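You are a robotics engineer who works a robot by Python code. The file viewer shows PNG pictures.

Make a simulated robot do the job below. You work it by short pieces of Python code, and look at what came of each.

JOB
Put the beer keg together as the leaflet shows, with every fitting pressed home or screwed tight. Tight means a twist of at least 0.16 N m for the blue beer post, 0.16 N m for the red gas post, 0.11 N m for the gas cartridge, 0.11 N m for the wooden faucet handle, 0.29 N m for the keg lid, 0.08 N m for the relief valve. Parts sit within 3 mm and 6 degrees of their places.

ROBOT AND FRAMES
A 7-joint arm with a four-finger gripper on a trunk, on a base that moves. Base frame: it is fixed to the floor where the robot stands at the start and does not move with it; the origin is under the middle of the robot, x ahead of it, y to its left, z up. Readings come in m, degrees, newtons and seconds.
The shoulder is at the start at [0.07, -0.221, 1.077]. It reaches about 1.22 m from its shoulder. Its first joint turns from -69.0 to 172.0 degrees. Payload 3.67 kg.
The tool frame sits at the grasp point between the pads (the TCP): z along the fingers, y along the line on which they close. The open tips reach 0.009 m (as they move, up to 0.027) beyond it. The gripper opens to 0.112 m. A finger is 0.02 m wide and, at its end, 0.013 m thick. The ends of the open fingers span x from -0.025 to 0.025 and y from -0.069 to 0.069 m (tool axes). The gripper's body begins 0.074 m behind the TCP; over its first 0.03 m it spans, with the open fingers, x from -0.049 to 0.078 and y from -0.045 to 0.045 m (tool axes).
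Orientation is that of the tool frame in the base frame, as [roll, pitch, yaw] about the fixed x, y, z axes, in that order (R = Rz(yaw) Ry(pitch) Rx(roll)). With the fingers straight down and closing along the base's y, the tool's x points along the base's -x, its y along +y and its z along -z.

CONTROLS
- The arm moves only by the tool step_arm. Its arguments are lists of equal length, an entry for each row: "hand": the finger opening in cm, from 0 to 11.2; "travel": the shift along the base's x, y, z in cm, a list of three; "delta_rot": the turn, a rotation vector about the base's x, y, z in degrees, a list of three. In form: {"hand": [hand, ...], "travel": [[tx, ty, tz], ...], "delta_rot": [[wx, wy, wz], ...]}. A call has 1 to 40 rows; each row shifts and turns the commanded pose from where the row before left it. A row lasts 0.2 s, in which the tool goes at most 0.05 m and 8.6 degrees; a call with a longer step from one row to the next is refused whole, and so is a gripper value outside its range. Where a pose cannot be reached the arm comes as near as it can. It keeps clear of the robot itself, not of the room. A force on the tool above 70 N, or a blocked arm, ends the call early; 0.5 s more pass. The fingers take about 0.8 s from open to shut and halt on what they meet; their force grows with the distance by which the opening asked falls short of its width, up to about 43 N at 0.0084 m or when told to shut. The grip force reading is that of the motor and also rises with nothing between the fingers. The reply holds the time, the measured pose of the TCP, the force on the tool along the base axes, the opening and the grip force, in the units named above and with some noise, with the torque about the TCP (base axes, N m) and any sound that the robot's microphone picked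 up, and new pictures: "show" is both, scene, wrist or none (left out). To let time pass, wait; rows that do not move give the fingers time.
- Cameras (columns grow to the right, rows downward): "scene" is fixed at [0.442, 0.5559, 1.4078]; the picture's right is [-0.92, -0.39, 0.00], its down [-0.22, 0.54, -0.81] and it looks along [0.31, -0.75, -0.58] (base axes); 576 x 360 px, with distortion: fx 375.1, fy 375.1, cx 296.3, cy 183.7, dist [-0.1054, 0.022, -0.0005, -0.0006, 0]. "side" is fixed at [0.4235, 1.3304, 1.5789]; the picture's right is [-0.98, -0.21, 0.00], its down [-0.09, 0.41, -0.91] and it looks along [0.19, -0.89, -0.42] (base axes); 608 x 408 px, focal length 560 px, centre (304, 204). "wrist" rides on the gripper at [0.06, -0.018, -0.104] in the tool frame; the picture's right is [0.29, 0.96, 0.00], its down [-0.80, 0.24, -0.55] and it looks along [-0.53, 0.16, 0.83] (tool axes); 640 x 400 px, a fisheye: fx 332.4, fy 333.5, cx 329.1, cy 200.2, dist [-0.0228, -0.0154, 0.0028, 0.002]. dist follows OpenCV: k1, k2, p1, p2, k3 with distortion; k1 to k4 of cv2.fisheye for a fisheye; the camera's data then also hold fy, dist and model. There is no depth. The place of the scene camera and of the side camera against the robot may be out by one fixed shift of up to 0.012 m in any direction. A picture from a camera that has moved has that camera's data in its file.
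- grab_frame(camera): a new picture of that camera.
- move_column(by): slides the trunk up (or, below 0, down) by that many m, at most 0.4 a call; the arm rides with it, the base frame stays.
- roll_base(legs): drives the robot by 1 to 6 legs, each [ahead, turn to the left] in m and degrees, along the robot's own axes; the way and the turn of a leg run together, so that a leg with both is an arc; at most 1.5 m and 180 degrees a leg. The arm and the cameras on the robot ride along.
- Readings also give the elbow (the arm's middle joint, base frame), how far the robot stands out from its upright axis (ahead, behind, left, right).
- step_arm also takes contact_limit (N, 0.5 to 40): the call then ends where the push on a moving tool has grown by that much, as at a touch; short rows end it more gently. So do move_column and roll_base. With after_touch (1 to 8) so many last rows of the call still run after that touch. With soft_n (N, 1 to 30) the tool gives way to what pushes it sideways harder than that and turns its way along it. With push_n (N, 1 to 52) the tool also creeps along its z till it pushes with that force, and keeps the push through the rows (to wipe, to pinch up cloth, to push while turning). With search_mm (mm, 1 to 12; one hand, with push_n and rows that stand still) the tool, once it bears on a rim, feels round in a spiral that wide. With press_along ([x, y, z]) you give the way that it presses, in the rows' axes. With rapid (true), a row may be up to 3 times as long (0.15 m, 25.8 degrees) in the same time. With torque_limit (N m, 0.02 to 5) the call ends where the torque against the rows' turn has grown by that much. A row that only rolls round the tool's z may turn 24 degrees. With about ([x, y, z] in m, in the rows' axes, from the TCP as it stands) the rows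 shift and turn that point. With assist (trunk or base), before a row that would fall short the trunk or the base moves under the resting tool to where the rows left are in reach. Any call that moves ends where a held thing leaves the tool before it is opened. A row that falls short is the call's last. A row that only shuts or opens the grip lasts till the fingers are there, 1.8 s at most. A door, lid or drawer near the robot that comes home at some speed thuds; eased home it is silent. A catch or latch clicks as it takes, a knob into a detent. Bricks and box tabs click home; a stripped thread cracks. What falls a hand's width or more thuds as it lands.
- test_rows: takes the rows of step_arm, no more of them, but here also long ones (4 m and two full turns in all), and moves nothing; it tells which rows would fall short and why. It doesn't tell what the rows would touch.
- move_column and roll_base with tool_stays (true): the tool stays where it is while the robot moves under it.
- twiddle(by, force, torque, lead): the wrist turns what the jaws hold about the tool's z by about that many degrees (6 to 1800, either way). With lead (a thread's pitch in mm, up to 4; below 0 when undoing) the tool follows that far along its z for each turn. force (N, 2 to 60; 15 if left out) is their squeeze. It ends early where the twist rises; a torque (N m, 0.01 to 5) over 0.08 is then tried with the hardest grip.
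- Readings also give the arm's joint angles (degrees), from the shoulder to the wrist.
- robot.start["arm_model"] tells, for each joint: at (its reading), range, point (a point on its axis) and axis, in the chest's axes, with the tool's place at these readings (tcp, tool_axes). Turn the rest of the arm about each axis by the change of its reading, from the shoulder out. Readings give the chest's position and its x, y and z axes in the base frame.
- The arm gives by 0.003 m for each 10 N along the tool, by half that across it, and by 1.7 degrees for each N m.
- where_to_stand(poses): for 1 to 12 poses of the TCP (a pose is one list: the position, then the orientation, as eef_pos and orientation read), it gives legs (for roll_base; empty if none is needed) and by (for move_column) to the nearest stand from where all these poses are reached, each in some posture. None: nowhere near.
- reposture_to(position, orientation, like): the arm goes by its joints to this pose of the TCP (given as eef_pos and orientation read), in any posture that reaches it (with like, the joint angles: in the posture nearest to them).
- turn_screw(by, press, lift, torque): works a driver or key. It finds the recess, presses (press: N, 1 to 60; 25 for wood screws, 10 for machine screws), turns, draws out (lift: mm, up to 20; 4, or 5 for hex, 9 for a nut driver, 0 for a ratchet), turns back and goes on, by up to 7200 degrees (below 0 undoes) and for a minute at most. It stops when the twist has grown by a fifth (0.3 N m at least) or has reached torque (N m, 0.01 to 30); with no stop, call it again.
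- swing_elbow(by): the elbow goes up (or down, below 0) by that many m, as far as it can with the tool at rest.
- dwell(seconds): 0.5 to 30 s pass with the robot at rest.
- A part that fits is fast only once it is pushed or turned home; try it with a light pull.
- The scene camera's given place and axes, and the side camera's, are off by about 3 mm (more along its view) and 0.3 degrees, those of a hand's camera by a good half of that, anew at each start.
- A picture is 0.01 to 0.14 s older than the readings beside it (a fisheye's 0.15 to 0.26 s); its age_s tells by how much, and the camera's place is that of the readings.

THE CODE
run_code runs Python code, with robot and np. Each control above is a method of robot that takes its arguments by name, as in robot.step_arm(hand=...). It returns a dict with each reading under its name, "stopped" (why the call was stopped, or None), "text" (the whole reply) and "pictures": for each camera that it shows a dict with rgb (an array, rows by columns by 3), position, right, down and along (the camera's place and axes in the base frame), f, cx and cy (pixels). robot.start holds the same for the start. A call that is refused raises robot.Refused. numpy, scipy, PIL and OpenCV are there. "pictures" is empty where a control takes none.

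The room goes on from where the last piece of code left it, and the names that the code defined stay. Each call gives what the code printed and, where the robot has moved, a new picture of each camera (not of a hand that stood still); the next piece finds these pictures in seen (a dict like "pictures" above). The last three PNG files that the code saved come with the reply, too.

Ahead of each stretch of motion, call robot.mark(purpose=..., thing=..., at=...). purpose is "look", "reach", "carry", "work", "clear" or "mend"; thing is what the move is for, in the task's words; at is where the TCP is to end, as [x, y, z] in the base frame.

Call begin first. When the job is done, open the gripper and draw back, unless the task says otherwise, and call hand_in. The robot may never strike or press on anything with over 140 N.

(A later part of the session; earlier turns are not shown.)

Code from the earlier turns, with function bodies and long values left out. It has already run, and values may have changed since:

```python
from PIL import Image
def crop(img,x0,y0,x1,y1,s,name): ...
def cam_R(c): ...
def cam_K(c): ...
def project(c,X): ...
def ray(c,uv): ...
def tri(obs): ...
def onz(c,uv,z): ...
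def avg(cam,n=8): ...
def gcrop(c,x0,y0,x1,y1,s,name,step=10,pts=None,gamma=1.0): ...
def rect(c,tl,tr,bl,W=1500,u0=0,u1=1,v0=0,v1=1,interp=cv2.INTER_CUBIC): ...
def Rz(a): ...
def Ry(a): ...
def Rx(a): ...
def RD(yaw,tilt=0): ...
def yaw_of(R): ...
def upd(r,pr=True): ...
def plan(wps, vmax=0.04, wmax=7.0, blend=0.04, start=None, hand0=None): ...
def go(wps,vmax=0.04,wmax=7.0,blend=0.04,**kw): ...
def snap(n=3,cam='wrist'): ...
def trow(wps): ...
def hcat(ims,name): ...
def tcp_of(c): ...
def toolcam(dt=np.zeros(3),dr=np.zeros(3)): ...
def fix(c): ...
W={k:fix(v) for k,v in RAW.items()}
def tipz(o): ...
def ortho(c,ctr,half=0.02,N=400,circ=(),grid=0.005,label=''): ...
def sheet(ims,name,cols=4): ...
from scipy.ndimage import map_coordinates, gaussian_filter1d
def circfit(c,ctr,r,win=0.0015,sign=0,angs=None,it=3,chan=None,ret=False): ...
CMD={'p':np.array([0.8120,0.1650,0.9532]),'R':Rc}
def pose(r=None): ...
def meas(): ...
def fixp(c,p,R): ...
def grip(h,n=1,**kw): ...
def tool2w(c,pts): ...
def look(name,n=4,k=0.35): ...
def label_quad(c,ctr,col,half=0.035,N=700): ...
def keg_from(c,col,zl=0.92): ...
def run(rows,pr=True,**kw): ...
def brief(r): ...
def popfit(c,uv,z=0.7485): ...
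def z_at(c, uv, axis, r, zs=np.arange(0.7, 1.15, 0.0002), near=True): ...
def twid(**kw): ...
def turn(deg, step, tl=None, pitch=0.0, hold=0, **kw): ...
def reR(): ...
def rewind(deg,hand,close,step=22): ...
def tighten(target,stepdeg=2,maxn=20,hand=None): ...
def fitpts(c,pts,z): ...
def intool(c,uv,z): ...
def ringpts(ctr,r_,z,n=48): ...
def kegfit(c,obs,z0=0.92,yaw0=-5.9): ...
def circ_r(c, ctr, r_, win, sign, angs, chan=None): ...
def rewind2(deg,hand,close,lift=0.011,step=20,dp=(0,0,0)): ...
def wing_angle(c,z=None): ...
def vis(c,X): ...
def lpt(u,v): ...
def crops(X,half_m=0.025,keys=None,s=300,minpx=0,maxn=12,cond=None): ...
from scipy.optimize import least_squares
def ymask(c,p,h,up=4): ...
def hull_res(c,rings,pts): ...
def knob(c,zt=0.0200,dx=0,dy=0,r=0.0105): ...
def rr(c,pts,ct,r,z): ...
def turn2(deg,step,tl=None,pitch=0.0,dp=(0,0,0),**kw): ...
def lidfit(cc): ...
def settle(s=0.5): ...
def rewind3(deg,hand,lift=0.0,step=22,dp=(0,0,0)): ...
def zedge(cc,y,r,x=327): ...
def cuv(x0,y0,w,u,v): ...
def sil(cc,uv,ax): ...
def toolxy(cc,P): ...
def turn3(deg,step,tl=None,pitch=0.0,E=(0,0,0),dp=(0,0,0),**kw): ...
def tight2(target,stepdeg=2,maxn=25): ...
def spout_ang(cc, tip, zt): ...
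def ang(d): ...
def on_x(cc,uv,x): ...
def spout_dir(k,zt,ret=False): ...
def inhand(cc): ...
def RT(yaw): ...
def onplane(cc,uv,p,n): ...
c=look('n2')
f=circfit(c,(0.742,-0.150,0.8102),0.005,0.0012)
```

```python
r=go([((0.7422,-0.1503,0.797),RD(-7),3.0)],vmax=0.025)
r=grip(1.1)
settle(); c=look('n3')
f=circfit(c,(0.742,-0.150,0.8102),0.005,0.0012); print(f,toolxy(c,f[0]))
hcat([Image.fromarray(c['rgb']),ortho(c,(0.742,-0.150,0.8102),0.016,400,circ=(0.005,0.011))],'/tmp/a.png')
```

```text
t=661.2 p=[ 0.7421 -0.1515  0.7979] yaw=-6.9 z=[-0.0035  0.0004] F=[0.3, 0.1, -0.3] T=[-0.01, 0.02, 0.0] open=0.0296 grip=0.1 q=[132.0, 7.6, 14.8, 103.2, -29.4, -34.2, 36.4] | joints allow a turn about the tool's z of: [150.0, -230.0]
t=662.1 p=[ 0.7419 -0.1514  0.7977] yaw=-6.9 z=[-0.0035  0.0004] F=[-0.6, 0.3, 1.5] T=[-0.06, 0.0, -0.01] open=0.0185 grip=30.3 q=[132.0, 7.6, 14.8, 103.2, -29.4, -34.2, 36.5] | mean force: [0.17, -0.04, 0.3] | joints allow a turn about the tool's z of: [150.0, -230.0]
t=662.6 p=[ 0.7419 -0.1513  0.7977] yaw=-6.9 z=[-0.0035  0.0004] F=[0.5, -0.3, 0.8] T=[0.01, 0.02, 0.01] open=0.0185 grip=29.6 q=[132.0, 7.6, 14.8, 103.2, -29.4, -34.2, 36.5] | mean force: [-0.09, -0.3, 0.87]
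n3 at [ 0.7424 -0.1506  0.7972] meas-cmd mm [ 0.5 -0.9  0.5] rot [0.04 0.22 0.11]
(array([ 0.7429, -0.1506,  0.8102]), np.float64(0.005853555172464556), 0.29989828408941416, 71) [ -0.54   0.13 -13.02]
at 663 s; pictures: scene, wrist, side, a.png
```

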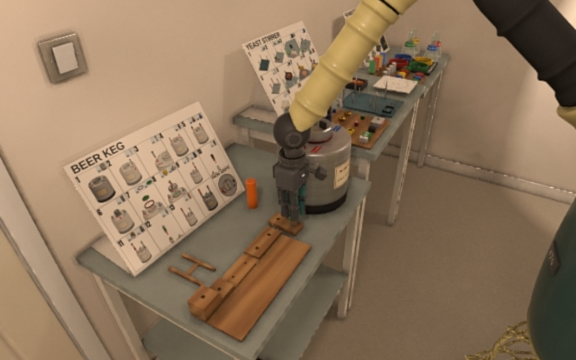

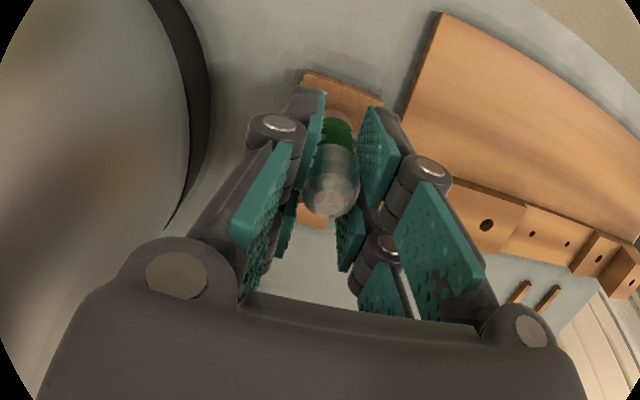

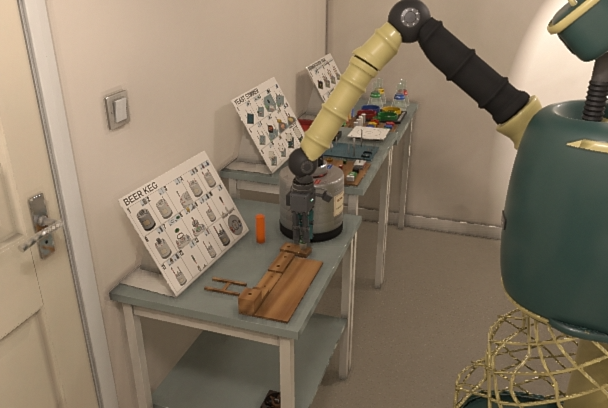

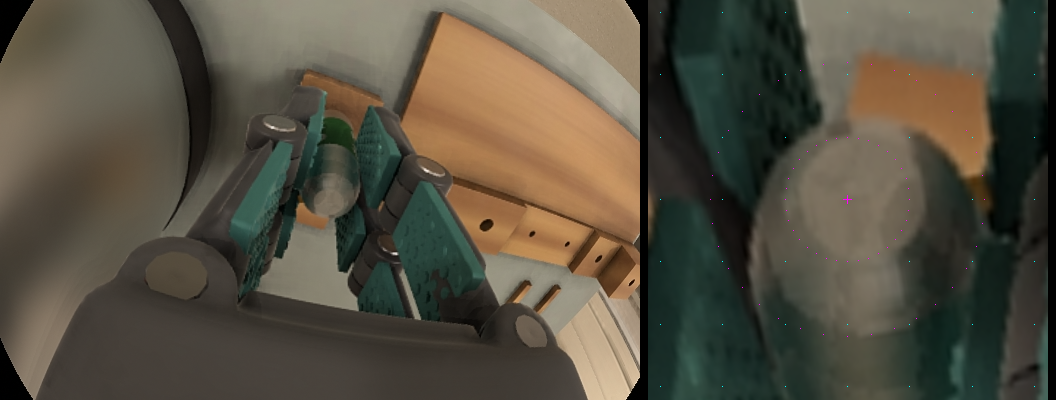

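```python
robot.mark(purpose="carry",thing="gas cartridge",at=[0.7609,-0.2446,1.085])
p=CMD['p'].copy()
wps=[((p[0],p[1],0.95),RD(-7),None),((0.745,-0.160,1.112),RD(80),None),((0.7609,-0.2446,1.112),RD(160),None),((0.7609,-0.2446,1.103),RD(172),None)]
rows=plan(wps,0.035,7.5,0.02)
print(len(rows['hand'])); 
P=p+np.cumsum(np.array(rows['travel'])/100,0); print(np.c_[P,np.cumsum(np.array(rows['delta_rot'])[:,2])].round(3))
t=robot.test_rows(**rows); print(t['text'][:600])
```

```text
30
[[  0.742  -0.151   0.811   0.   ]
 [  0.742  -0.151   0.841  -0.   ]
 [  0.742  -0.151   0.875  -0.   ]
 [  0.742  -0.151   0.91   -0.   ]
 [  0.742  -0.151   0.943  -0.   ]
 [  0.743  -0.151   0.962   6.26 ]
 [  0.743  -0.152   0.975  13.689]
 [  0.743  -0.153   0.989  21.119]
 [  0.743  -0.154   1.003  28.549]
 [  0.743  -0.154   1.017  35.978]
 [  0.744  -0.155   1.031  43.408]
 [  0.744  -0.156   1.045  50.838]
 [  0.744  -0.157   1.058  58.268]
 [  0.744  -0.158   1.072  65.697]
 [  0.745  -0.159   1.086  73.127]
 [  0.745  -0.159   1.1    80.557]
 [  0.745  -0.162   1.111  87.986]
 [  0.747  -0.169   1.112  95.416]
 [  0.748  -0.177   1.112 102.846]
 [  0.75   -0.185   1.112 110.275]
 [  0.751  -0.192   1.112 117.705]
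 [  0.753  -0.2     1.112 125.135]
 [  0.754  -0.208   1.112 132.564]
 [  0.756  -0.216   1.112 139.994]
 [  0.757  -0.224   1.112 147.424]
 [  0.758  -0.232   1.112 154.854]
 [  0.76   -0.24    1.112 162.283]
 [  0.761  -0.244   1.11  169.713]
 [  0.761  -0.245   1.105 176.028]
 [  0.761  -0.245   1.103 179.   ]]
every row is in reach
at 663 s; pictures: scene, wrist, side
```

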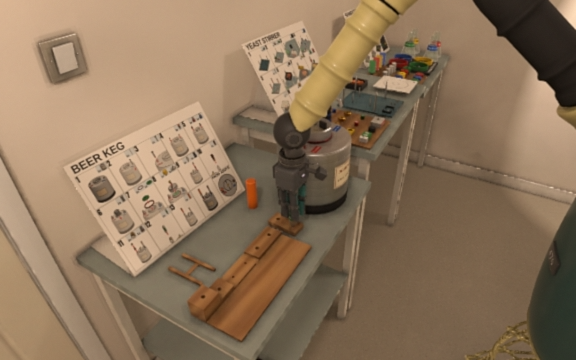

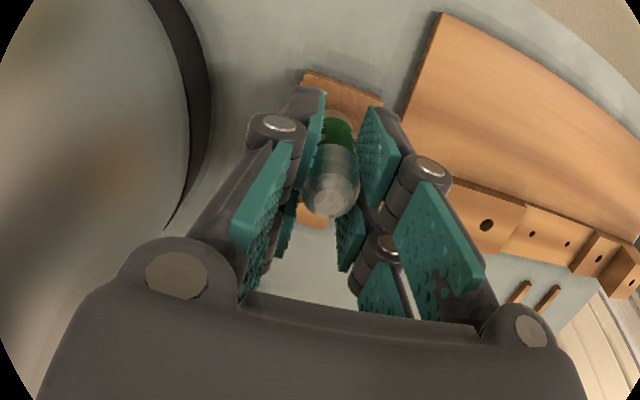

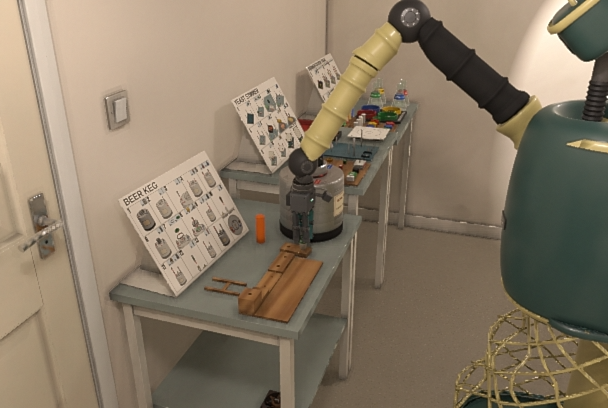

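```python
t0=np.array(rows['travel'][0]); rows['travel']=[(t0*0.3).tolist(),(t0*0.7).tolist()]+rows['travel'][1:]; rows['delta_rot']=[[0,0,0]]+rows['delta_rot']; rows['hand']=[rows['hand'][0]]+rows['hand']
r=run(rows)
settle(); c=look('n4')
sc=avg('scene',6); sd=avg('side',6)
a=project(sc,(0.761,-0.2445,1.04))[0].astype(int); b=project(sd,(0.761,-0.2445,1.04))[0].astype(int)
hcat([gcrop(sc,a[0]-30,a[1]-40,a[0]+30,a[1]+40,7,None,step=0),gcrop(sd,b[0]-30,b[1]-40,b[0]+30,b[1]+40,7,None,step=0)],'/tmp/b.png')
gcrop(c,270,60,400,230,6,'/tmp/a.png')
```

```text
t=669.9 p=[ 0.7594 -0.2433  1.1039] yaw=172.1 z=[-0. -0.] F=[-0.3, 0.2, -0.8] T=[0.01, 0.01, -0.01] open=0.0185 grip=29.9 q=[134.9, 40.4, 52.7, 94.7, -57.8, -83.7, -130.7] | joints allow a turn about the tool's z of: [350.0, -40.0]
t=670.4 p=[ 0.7594 -0.2434  1.1038] yaw=172.0 z=[0.0002 0.0017] F=[0.3, 0.0, -0.3] T=[0.02, 0.0, 0.02] open=0.0185 grip=29.6 q=[134.9, 40.4, 52.7, 94.7, -57.7, -83.7, -130.7] | mean force: [0.11, 0.24, -0.64]
n4 at [ 0.7605 -0.244   1.103 ] meas-cmd mm [-1.2  1.7  0. ] rot [ 0.09 -0.01 -0.03]
at 670 s; pictures: scene, wrist, side, b.png, a.png
```

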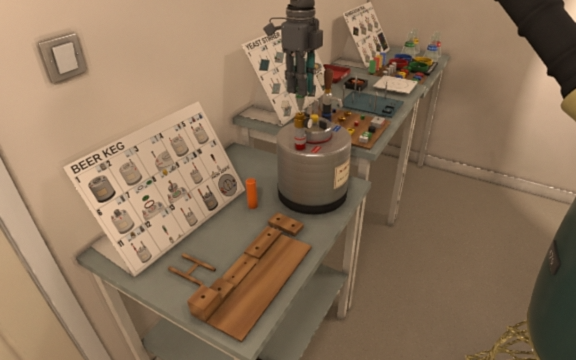

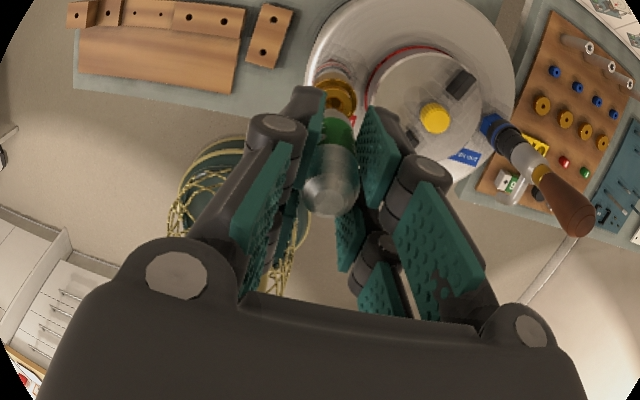

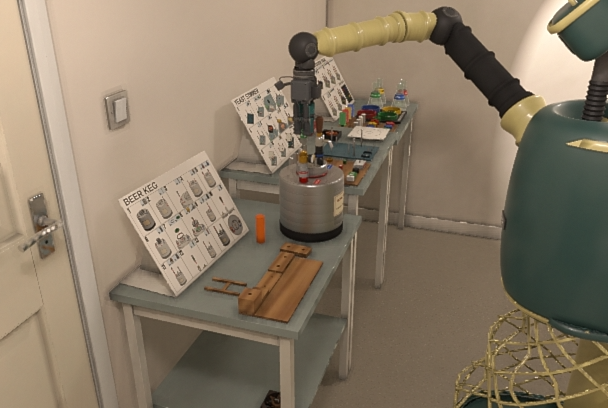

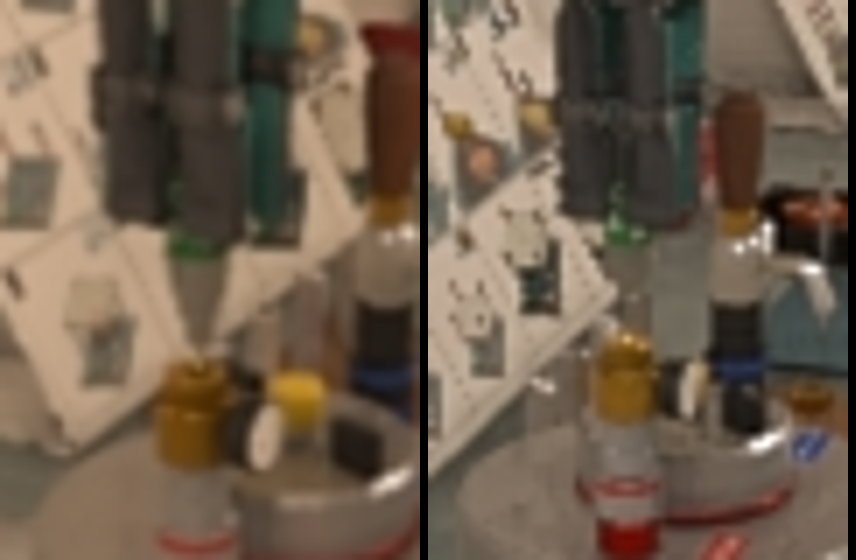

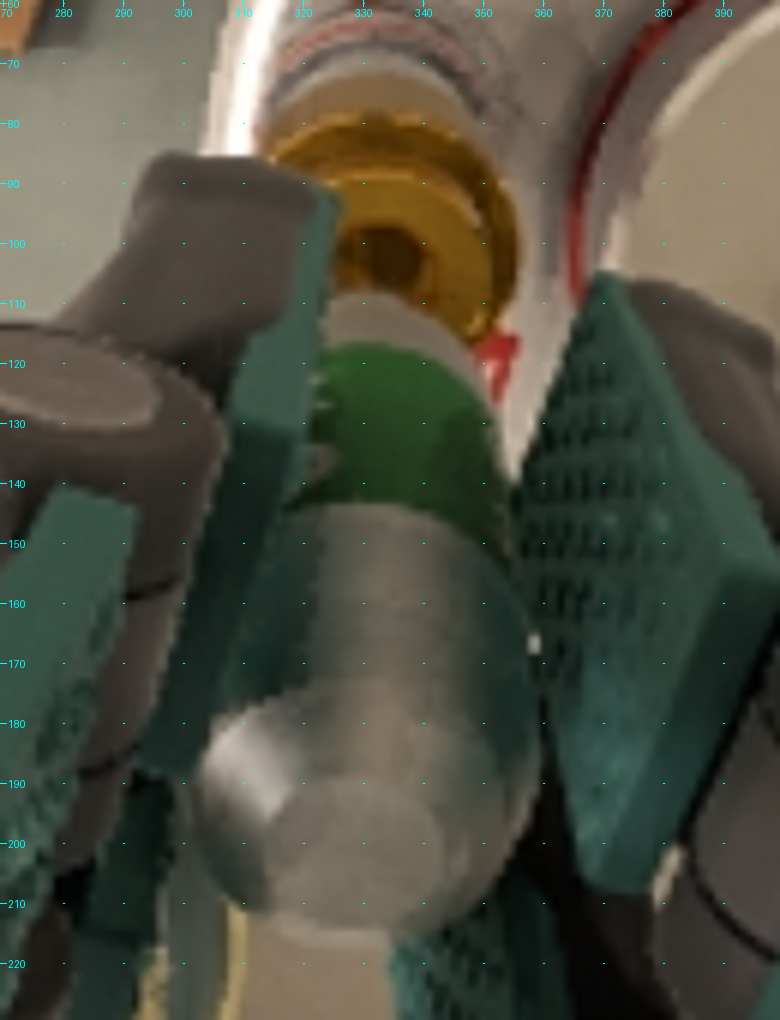

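```python
c=W['n4']
def cylhit(cc,uv,ax,r):
    o,d=ray(cc,uv); a=d[:2]@d[:2]; b=2*d[:2]@(o[:2]-ax); q=(o[:2]-ax)@(o[:2]-ax)-r*r
    D=b*b-4*a*q
    if D<0: return None
    t=(-b-np.sqrt(D))/(2*a); return o+t*d
ax=np.array([0.742,-0.150])
for k,uvs in {'u1':[(100,181),(125,152),(131,163)],'d1':[(51,170),(78,147)],'f2':[(191,47),(219,28)],'m1':[(105,20),(139,8)]}.items():
    print(k,[np.round(cylhit(W[k],np.array(uv),ax,0.011)[2],4) for uv in uvs])
for z in (1.016,1.0175,1.019):
    f=circfit(c,(0.761,-0.2446,z),0.011,0.0012,angs=np.arange(-110,40,5)); g=circfit(c,(0.761,-0.2446,z),0.0063,0.001,angs=np.arange(-110,60,5))
    print(z,f,toolxy(c,f[0]),g,toolxy(c,g[0]))
ims=[ortho(c,(0.7605,-0.244,1.0175),0.02,400,circ=(0.0063,0.011))]
for zz in (0.755,0.785,0.8102):
    ims.append(ortho(c,(0.7605,-0.244,1.103+zz-0.7972),0.02,400,circ=(0.011,0.005),label=str(zz)))
sheet(ims,'/tmp/a.png',cols=2)
```

```text
u1 [np.float64(0.7897), np.float64(0.7597), np.float64(0.7619)]
d1 [np.float64(0.7878), np.float64(0.7578)]
f2 [np.float64(0.7882), np.float64(0.7585)]
m1 [np.float64(0.7871), np.float64(0.756)]
1.016 (array([ 0.7636, -0.2467,  1.016 ]), np.float64(0.010035254870935553), 0.23669719335998612, 30) [ 3.48  2.3  87.01] (array([ 0.7621, -0.2454,  1.016 ]), np.float64(0.005578720218831554), 0.20248511687053894, 33) [ 1.8   1.24 87.01]
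1.0175 (array([ 0.7624, -0.2456,  1.0175]), np.float64(0.011304057076731343), 0.18495952701942914, 30) [ 2.16  1.33 85.51] (array([ 0.7627, -0.2453,  1.0175]), np.float64(0.005431027423673308), 0.172897366166159, 33) [ 2.37  1.09 85.51]
1.019 (array([ 0.7632, -0.2457,  1.019 ]), np.float64(0.010956075879424694), 0.20918282016293197, 30) [ 2.95  1.41 84.01] (array([ 0.763 , -0.2452,  1.019 ]), np.float64(0.005464531526995249), 0.2006952253726553, 33) [ 2.73  0.93 84.01]
at 670 s; pictures: a.png
```

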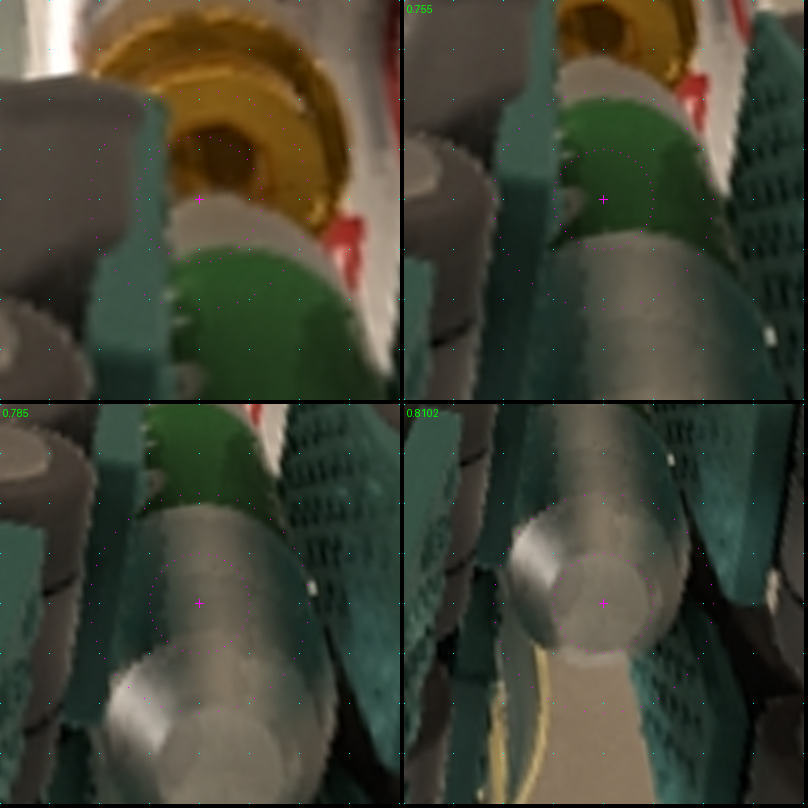

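```python
def arcfit(cc,ctr,r,angs,win=0.002,chan=(-1,2,-1)):
    ctr=np.array(ctr,float).copy(); img=cc['rgb'].astype(float); A=np.radians(angs)
    for _ in range(3):
        rs=np.linspace(r-win,r+win,41)
        Pn=np.stack([ctr[0]+np.outer(np.cos(A),rs),ctr[1]+np.outer(np.sin(A),rs),np.full((len(A),41),ctr[2])],-1)
        p=project(cc,Pn.reshape(-1,3))
        v=np.stack([map_coordinates(img[...,k],[p[:,1],p[:,0]],order=3,mode='nearest').reshape(len(A),41) for k in range(3)],-1)
        if chan is not None: v=(v@np.array(chan,float))[...,None]
        m=np.linalg.norm(gaussian_filter1d(v,2,axis=1,order=1,mode='nearest'),axis=2); i=m.argmax(1); ok=(i>1)&(i<39)
        pts=Pn[np.arange(len(A)),i][ok]
        f=least_squares(lambda q:(np.hypot(pts[:,0]-q[0],pts[:,1]-q[1])-r)*1000,ctr[:2],loss='cauchy',f_scale=0.2,x_scale=1e-3); ctr[:2]=f.x
    return ctr,float(np.median(np.abs(f.fun))),int(ok.sum())
for k,a0 in (('n2',190),('n3',190),('n4',10)):
    cc=W[k]; dz=0 if k!='n4' else cc['P'][2]-0.7972
    for zz in (0.758,0.788):
        ctr=np.r_[cc['P'][:2],zz+dz]
        f=arcfit(cc,ctr,0.011,np.arange(a0-75,a0+20,4)); print(k,zz,f,toolxy(cc,f[0]))
    f=arcfit(cc,np.r_[cc['P'][:2],0.8102+dz],0.005,np.arange(0,360,10),win=0.001,chan=None); print(k,'top',f,toolxy(cc,f[0]))
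for zz,rr in ((1.0175,0.0112),(1.009,0.0145)):
    f=arcfit(c,(0.7624,-0.2454,zz),rr,np.arange(-110,30,4),win=0.001,chan=None); print(zz,f,toolxy(c,f[0]))
    f=arcfit(W['n1'],(0.761,-0.2449,zz),rr,np.arange(70,210,4),win=0.001,chan=None); print('  n1',f)
print(circfit(c,(0.7527,-0.3265,0.977),0.0115,0.003,chan=(1,1,-2)),circfit(W['n1'],(0.7527,-0.3265,0.977),0.0115,0.003,chan=(1,1,-2)))
```

```text
n2 0.758 (array([ 0.7419, -0.1502,  0.758 ]), 0.09234811608876438, 24) [ 0.07  0.17 91.62]
n2 0.788 (array([ 0.742 , -0.1501,  0.788 ]), 0.1266842924416518, 24) [ 0.05  0.27 61.62]
n2 top (array([ 0.7423, -0.1502,  0.8102]), 0.09972439914079922, 36) [-0.25  0.19 39.42]
n3 0.758 (array([ 0.7421, -0.1503,  0.758 ]), 0.08673435303238, 24) [ 0.23  0.26 39.18]
n3 0.788 (array([ 0.7419, -0.1512,  0.788 ]), 0.10820207829961327, 24) [ 0.38 -0.67  9.18]
n3 top (array([ 0.7422, -0.1512,  0.8102]), 0.09618908865217761, 36) [  0.08  -0.58 -13.02]
n4 0.758 (array([ 0.7607, -0.2443,  1.0638]), 0.09728430026854917, 24) [ 0.25  0.32 39.2 ]
n4 0.788 (array([ 0.7609, -0.2439,  1.0938]), 0.09776215915951667, 24) [ 0.37 -0.13  9.2 ]
n4 top (array([ 0.7606, -0.2434,  1.116 ]), 0.06070496849799184, 36) [  0.06  -0.59 -13.  ]
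1.0175 (array([ 0.7626, -0.2456,  1.0175]), 0.20666484306707672, 35) [ 2.36  1.4  85.51]
  n1 (array([ 0.7609, -0.2446,  1.0175]), 0.19490308719008648, 35)
1.009 (array([ 0.7624, -0.2455,  1.009 ]), 0.1968478628775836, 35) [ 2.1   1.34 94.01]
  n1 (array([ 0.761 , -0.2447,  1.009 ]), 0.14489896296482513, 35)
(array([ 0.7532, -0.3269,  0.977 ]), np.float64(0.010435522790659329), 0.007403594901376001, 72) (array([ 0.7512, -0.3268,  0.977 ]), np.float64(0.010503086548891892), 0.13994922695008144, 72)
at 670 s; pictures: none, as the robot has not moved
```

```python
p=CMD['p']+np.array([0.00183,-0.00066,0])
r=go([((p[0],p[1],1.098),RD(172),None)],vmax=0.005)
r=go([((p[0],p[1],1.078),RD(172),None)],vmax=0.003,contact_limit=4)
settle(); c=look('n5',k=0)
sc=avg('scene',6); sd=avg('side',6)
a=project(sc,(0.761,-0.2445,1.04))[0].astype(int); b=project(sd,(0.761,-0.2445,1.04))[0].astype(int)
hcat([gcrop(sc,a[0]-30,a[1]-40,a[0]+30,a[1]+40,7,None,step=0),gcrop(sd,b[0]-30,b[1]-40,b[0]+30,b[1]+40,7,None,step=0),gcrop(c,280,60,380,200,4,None)],'/tmp/b.png')
```

```text
t=671.2 p=[ 0.7628 -0.2446  1.0968] yaw=172.0 z=[-0.0015  0.002 ] F=[0.2, -1.0, -1.5] T=[0.03, 0.02, 0.0] open=0.0185 grip=29.7 q=[134.5, 40.3, 52.5, 94.5, -57.9, -83.4, -130.8] | joints allow a turn about the tool's z of: [350.0, -40.0]
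t=673.3 p=[ 0.7625 -0.2452  1.0841] yaw=172.0 z=[-0.0032  0.0022] F=[-0.7, -0.7, -1.1] T=[0.0, 0.11, 0.02] open=0.0185 grip=29.6 q=[134.0, 40.5, 52.0, 95.2, -58.3, -82.2, -130.6] | joints allow a turn about the tool's z of: [350.0, -40.0] | stopped in row 8: the force on the tool changed by as much as was asked; the commanded pose now lies on the row's line, as far along as the tool got
  rebased [ 0.7623 -0.2447  1.0841] meas [ 0.7626 -0.2445  1.0841]
t=673.8 p=[ 0.7625 -0.2452  1.0841] yaw=172.0 z=[-0.0032  0.0022] F=[-0.6, -1.2, -2.5] T=[0.03, 0.05, 0.0] open=0.0185 grip=29.4 q=[134.0, 40.5, 52.0, 95.2, -58.3, -82.2, -130.6] | mean force: [-0.35, -0.16, -1.41]
n5 at [ 0.7623 -0.2447  1.0841] meas-cmd mm [0.3 0.2 0. ] rot [0.11 0.13 0.01]
at 674 s; pictures: scene, wrist, side, b.png
```

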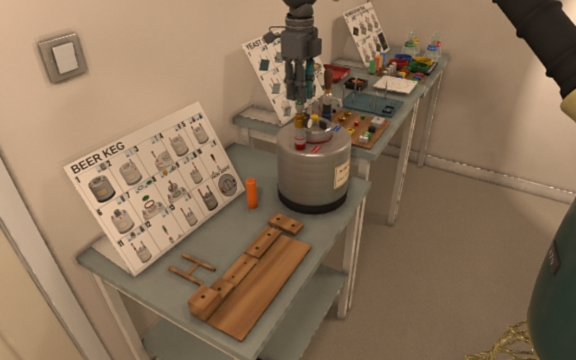

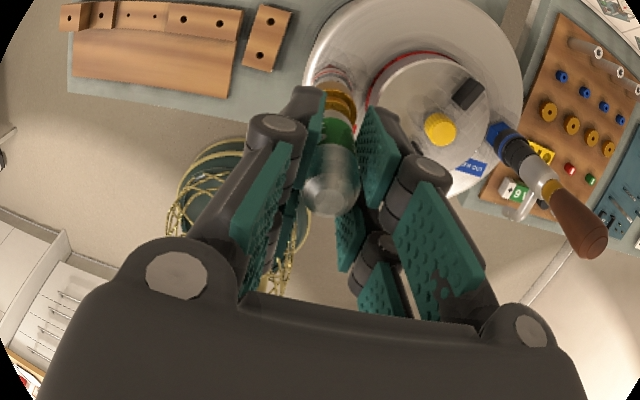

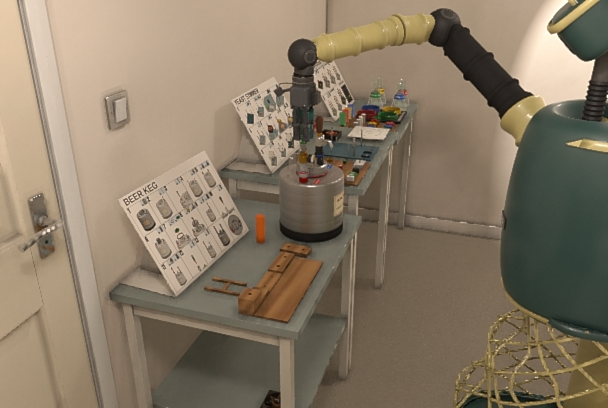

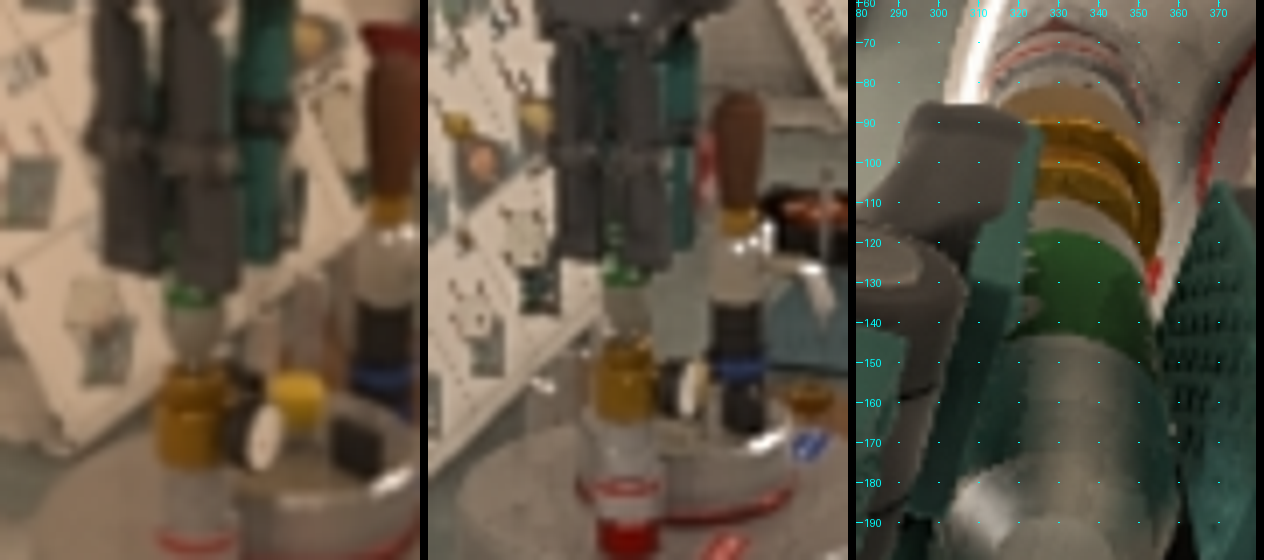

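```python
robot.mark(purpose="work",thing="gas cartridge",at=[0.7620,-0.2447,1.081])
TOT=0
try:
    r=turn3(320,16,tl=0.08,pitch=1.06,E=(0.0002,0.0004,0))
except robot.Refused as e:
    print('refused',e)
```

```text
t=678.2 p=[ 0.7616 -0.2437  1.0835] yaw=-148.0 z=[-0.0031 -0.0081] F=[-1.1, -0.6, -3.0] T=[0.04, 0.21, -0.06] open=0.0185 grip=29.7 q=[152.3, -8.4, -10.7, 95.4, 13.8, -59.3, 135.1] | joints allow a turn about the tool's z of: [30.0, -360.0]
  turned 320.0 yaw now -148.0 CMD [ 0.7621 -0.2448  1.0832]
at 678 s; pictures: scene, wrist, side
```

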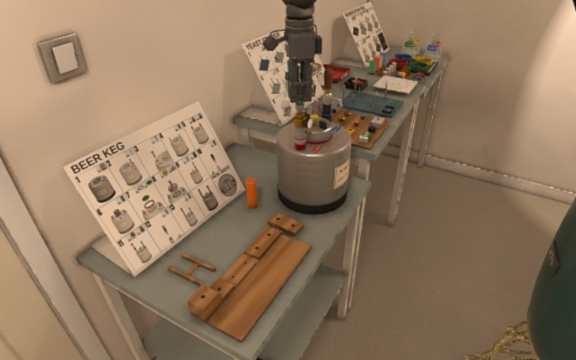

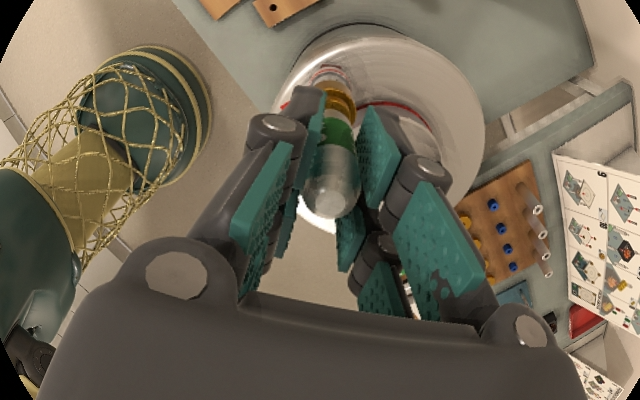

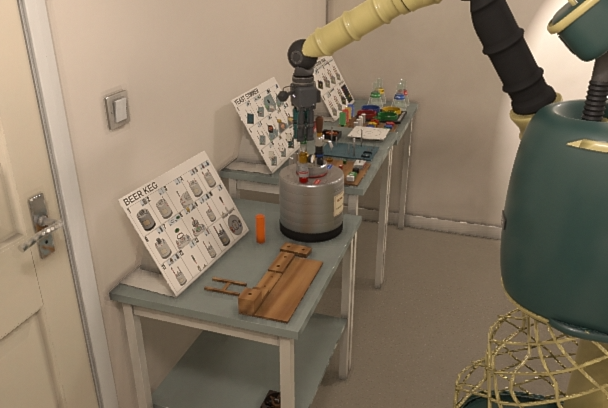

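```python
TOT=320
r=rewind3(320,3.1,0.0,22,(0,0,-0.0005))
settle(); c=look('n6',k=0)
ztop=c['P'][2]+0.0125
for zz in (0.758,0.788):
    f=arcfit(c,np.r_[c['P'][:2],ztop+zz-0.8102],0.011,np.arange(-65,30,4)); print(zz,f,toolxy(c,f[0]))
f=arcfit(c,np.r_[c['P'][:2],ztop],0.005,np.arange(0,360,10),win=0.001,chan=None); print('top',f,toolxy(c,f[0]))
f=arcfit(c,(0.7624,-0.2454,1.009),0.0145,np.arange(-110,30,4),win=0.001,chan=None); print(f,toolxy(c,f[0]))
```

```text
t=682.3 p=[ 0.762  -0.2435  1.0835] yaw=172.0 z=[ 0.0015 -0.002 ] F=[-0.2, -0.3, 0.5] T=[0.04, 0.02, 0.03] open=0.0313 grip=0.1 q=[134.1, 40.5, 52.0, 95.5, -58.7, -82.0, -130.3] | joints allow a turn about the tool's z of: [350.0, -40.0]
t=682.8 p=[ 0.762  -0.2437  1.0835] yaw=171.9 z=[ 0.0032 -0.0022] F=[-0.8, 0.2, -0.2] T=[-0.03, -0.01, -0.03] open=0.0313 grip=0.0 q=[134.1, 40.5, 51.9, 95.5, -58.6, -82.0, -130.2] | mean force: [0.05, -0.06, 0.37]
n6 at [ 0.7621 -0.2448  1.0827] meas-cmd mm [-0.2  1.7  0.8] rot [-0.07 -0.21 -0.13]
0.758 (array([ 0.7616, -0.2453,  1.043 ]), 0.09286558626493517, 24) [-0.47  0.53 39.7 ]
0.788 (array([ 0.7616, -0.2453,  1.073 ]), 0.10331362991524828, 24) [-0.38  0.48  9.7 ]
top (array([ 0.7613, -0.2449,  1.0952]), 0.05570311503799935, 36) [ -0.67   0.15 -12.5 ]
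(array([ 0.7617, -0.2452,  1.009 ]), 0.14049759289161065, 35) [-0.4   0.38 73.68]
at 683 s; pictures: scene, wrist, side
```

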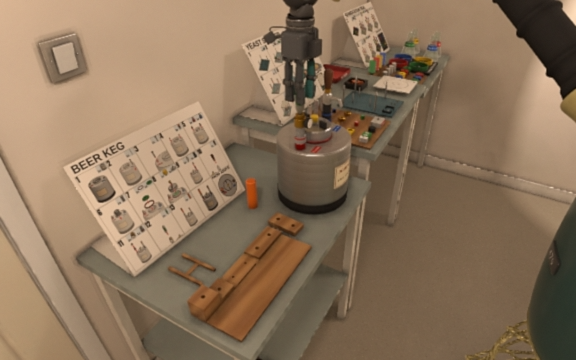

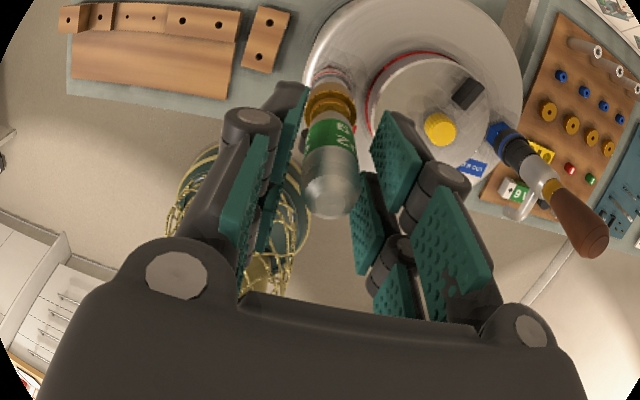

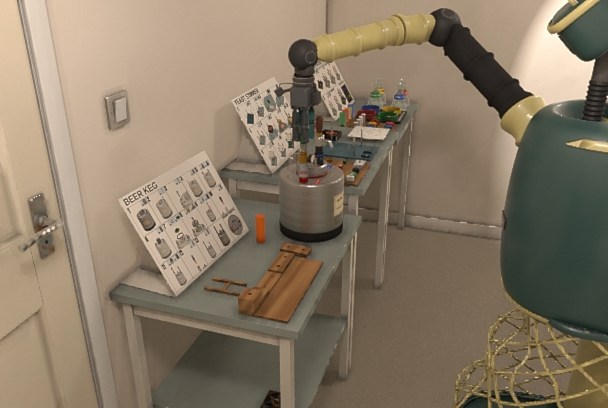

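```python
r=run({'hand':[2.6,1.4],'travel':[[-0.05,-0.04,0],[0,0,0]],'delta_rot':[[0,0,0]]*2})
r=turn2(320,16,tl=0.07,pitch=1.06)
if not r['stopped']:
    TOT+=320
    r=rewind3(320,3.1,0.0,22)
    settle(); c=look('n7',k=0)
    ztop=c['P'][2]+0.0125
    for zz in (0.758,0.788):
        f=arcfit(c,np.r_[c['P'][:2],ztop+zz-0.8102],0.011,np.arange(-65,30,4)); print(zz,f,toolxy(c,f[0]))
    f=arcfit(c,np.r_[c['P'][:2],ztop],0.005,np.arange(0,360,10),win=0.001,chan=None); print('top',f,toolxy(c,f[0]))
    f=arcfit(c,(0.7617,-0.2452,1.009),0.0145,np.arange(-110,30,4),win=0.001,chan=None); print(f,toolxy(c,f[0]))
    hcat([gcrop(W[k],280,60,380,230,4,None) for k in ('n6','n7')],'/tmp/a.png')
```

```text
t=683.8 p=[ 0.7616 -0.2461  1.0837] yaw=171.9 z=[ 0.0015 -0.002 ] F=[0.5, -0.1, 0.5] T=[-0.04, -0.04, -0.04] open=0.0189 grip=19.8 q=[134.1, 40.6, 51.8, 95.5, -58.6, -82.0, -130.3] | joints allow a turn about the tool's z of: [350.0, -40.0]
t=688.3 p=[ 0.7618 -0.2458  1.0825] yaw=-148.2 z=[ 0.0024 -0.0006] F=[0.0, 2.5, 0.9] T=[0.16, 0.09, 0.02] open=0.0189 grip=18.9 q=[152.5, -7.5, -10.1, 95.5, 13.2, -58.8, 135.7] | joints allow a turn about the tool's z of: [30.0, -360.0]
  turned 320.0 yaw now -148.0 CMD [ 0.7616 -0.2452  1.0817]
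t=692.5 p=[ 0.7617 -0.2454  1.083 ] yaw=172.0 z=[ 0.0032 -0.0022] F=[0.5, -0.2, -0.1] T=[0.03, 0.0, -0.01] open=0.0309 grip=0.0 q=[133.8, 40.8, 52.4, 95.5, -59.0, -82.4, -130.3] | joints allow a turn about the tool's z of: [360.0, -40.0]
t=693.0 p=[ 0.7616 -0.245   1.0834] yaw=171.8 z=[ 0.0015 -0.002 ] F=[-0.3, -0.1, -0.6] T=[-0.01, 0.03, 0.0] open=0.0309 grip=0.1 q=[133.8, 40.7, 52.4, 95.5, -58.9, -82.4, -130.1] | mean force: [0.28, -0.02, 0.3]
n7 at [ 0.7616 -0.2452  1.0817] meas-cmd mm [0.1 0.7 1.9] rot [-0.11 -0.1  -0.15]
0.758 (array([ 0.7618, -0.2453,  1.042 ]), 0.09700566172800035, 24) [ 0.19  0.01 39.7 ]
0.788 (array([ 0.762 , -0.2455,  1.072 ]), 0.08013430908463282, 24) [0.45 0.17 9.7 ]
top (array([ 0.7621, -0.2455,  1.0942]), 0.07500008186520818, 36) [  0.64   0.22 -12.5 ]
(array([ 0.7618, -0.2449,  1.009 ]), 0.14570254397415322, 35) [ 0.16 -0.4  72.74]
at 693 s; pictures: scene, wrist, side, a.png
```

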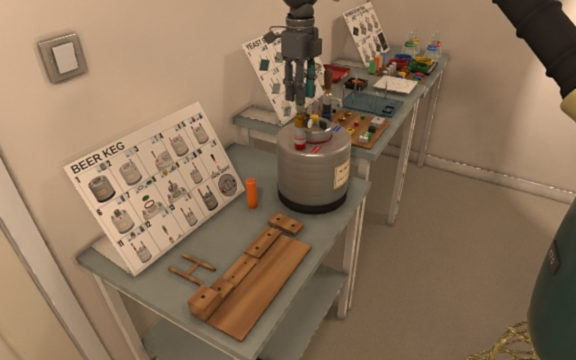

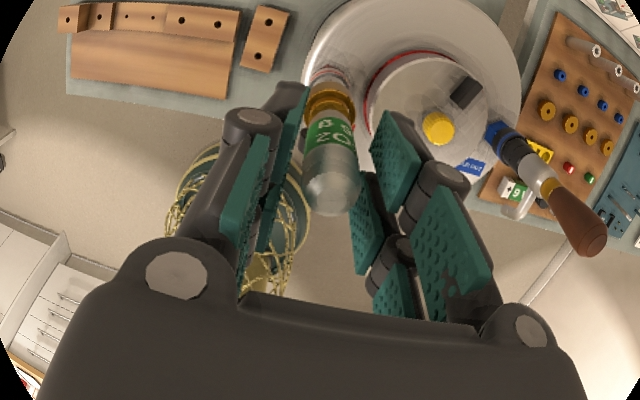

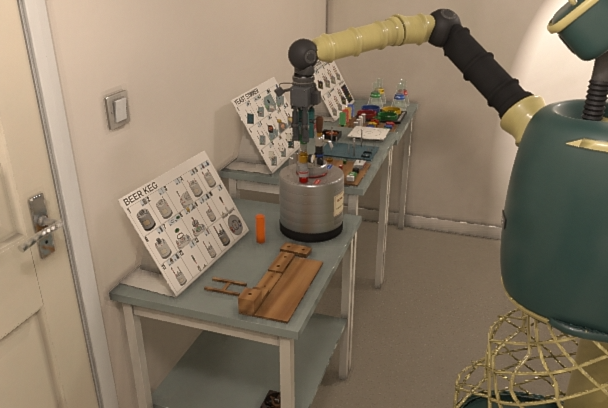

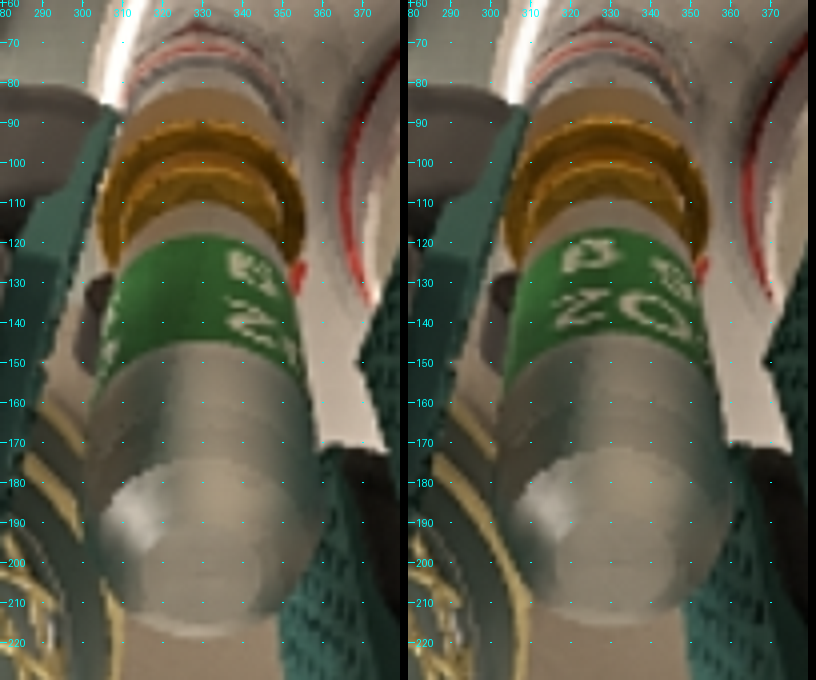

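```python
r=grip(1.7)
r=turn2(320,12,tl=0.05,pitch=1.06)
settle(); c=look('n8',k=0)
gcrop(c,280,60,380,230,4,'/tmp/a.png')
```

```text
t=693.6 p=[ 0.7623 -0.2454  1.0851] yaw=171.8 z=[ 0.0015 -0.002 ] F=[0.0, -1.0, 1.0] T=[-0.01, 0.01, 0.02] open=0.0191 grip=5.8 q=[133.8, 40.7, 52.4, 95.5, -58.9, -82.4, -130.1] | mean force: [0.45, -0.29, 0.11] | joints allow a turn about the tool's z of: [360.0, -40.0]
t=699.5 p=[ 0.7626 -0.2455  1.0847] yaw=-147.9 z=[0.003  0.0019] F=[-0.1, 0.4, 1.6] T=[0.04, 0.04, -0.03] open=0.0191 grip=5.4 q=[152.7, -6.8, -9.4, 95.5, 12.3, -58.6, 136.1] | joints allow a turn about the tool's z of: [30.0, -360.0]
  turned 320.0 yaw now -148.0 CMD [ 0.7616 -0.2452  1.0808]
t=700.0 p=[ 0.7627 -0.2453  1.0847] yaw=-147.8 z=[0.003  0.0019] F=[0.7, 0.2, 0.4] T=[0.02, -0.01, -0.04] open=0.0191 grip=6.0 q=[152.7, -6.8, -9.4, 95.5, 12.3, -58.6, 136.0] | mean force: [0.2, 0.02, 1.02]
n8 at [ 0.7616 -0.2452  1.0808] meas-cmd mm [0.9 0.8 3.4] rot [ 0.17 -0.23  0.2 ]
at 700 s; pictures: scene, wrist, side, a.png
```

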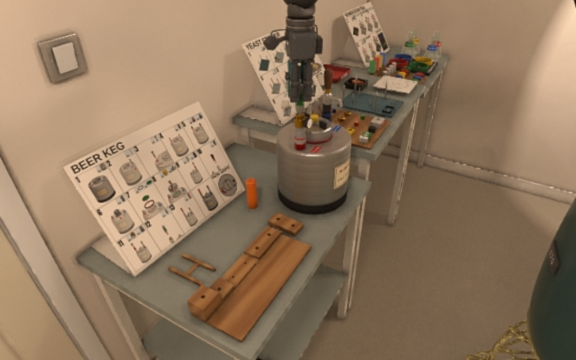

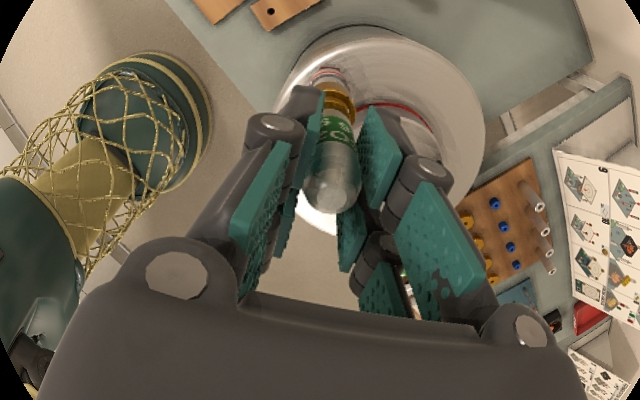

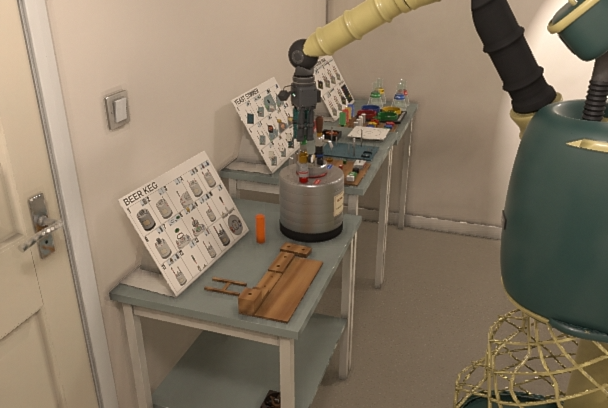

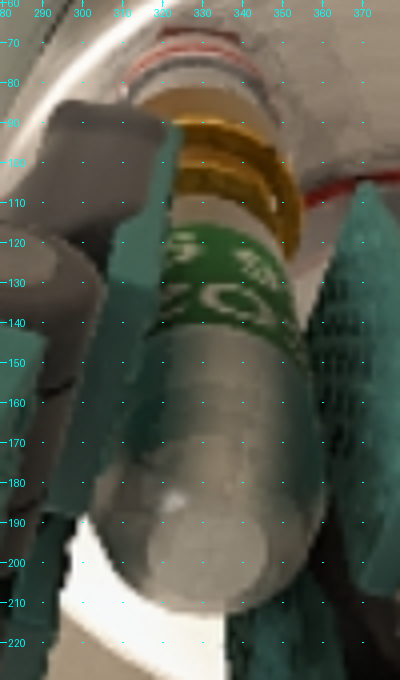

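```python
r=rewind3(320,3.1,0.0,22)
r=grip(1.7)
r=turn2(165,7,tl=0.04,pitch=1.06)
settle(); c=look('n9',k=0)
hcat([gcrop(W['n8'],280,60,380,230,4,None),gcrop(c,280,60,380,230,4,None)],'/tmp/a.png')
```

```text
t=704.3 p=[ 0.7621 -0.2459  1.0846] yaw=171.8 z=[-0.0002 -0.0017] F=[-1.0, 0.5, -0.3] T=[0.03, -0.01, 0.0] open=0.0312 grip=0.0 q=[133.5, 41.0, 52.8, 95.6, -59.3, -82.6, -129.9] | joints allow a turn about the tool's z of: [360.0, -40.0]
t=704.9 p=[ 0.7619 -0.2457  1.0852] yaw=171.8 z=[-0.0002 -0.0017] F=[0.0, -0.2, -0.1] T=[-0.06, 0.01, 0.03] open=0.0191 grip=6.5 q=[133.6, 40.9, 52.8, 95.6, -59.3, -82.7, -129.9] | mean force: [-0.11, 0.11, 0.06] | joints allow a turn about the tool's z of: [360.0, -40.0]
t=708.9 p=[ 0.7619 -0.2456  1.0846] yaw=59.8 z=[-0.0075  0.0044] F=[-0.4, 1.2, 0.2] T=[0.03, 0.0, 0.0] open=0.0187 grip=5.9 q=[144.2, 31.8, 34.0, 95.3, -45.5, -72.2, -26.6] | joints allow a turn about the tool's z of: [250.0, -160.0] | stopped in row 18: the torque grew by the amount asked; the commanded pose is now the measured one
  rebased [ 0.7611 -0.2445  1.0839] meas [ 0.7611 -0.2445  1.0839]
  turned 112.2 yaw now 59.8 CMD [ 0.7616 -0.2452  1.0839]
t=709.4 p=[ 0.762  -0.2457  1.0846] yaw=59.8 z=[-0.0075  0.0044] F=[0.4, 1.2, -0.4] T=[0.06, 0.0, 0.0] open=0.0187 grip=4.9 q=[144.2, 31.8, 34.0, 95.3, -45.5, -72.2, -26.6] | mean force: [-0.35, 0.61, 0.33]
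n9 at [ 0.7616 -0.2452  1.0839] meas-cmd mm [-0.3  0.6  0. ] rot [0.19 0.43 0.01]
at 709 s; pictures: scene, wrist, side, a.png
```

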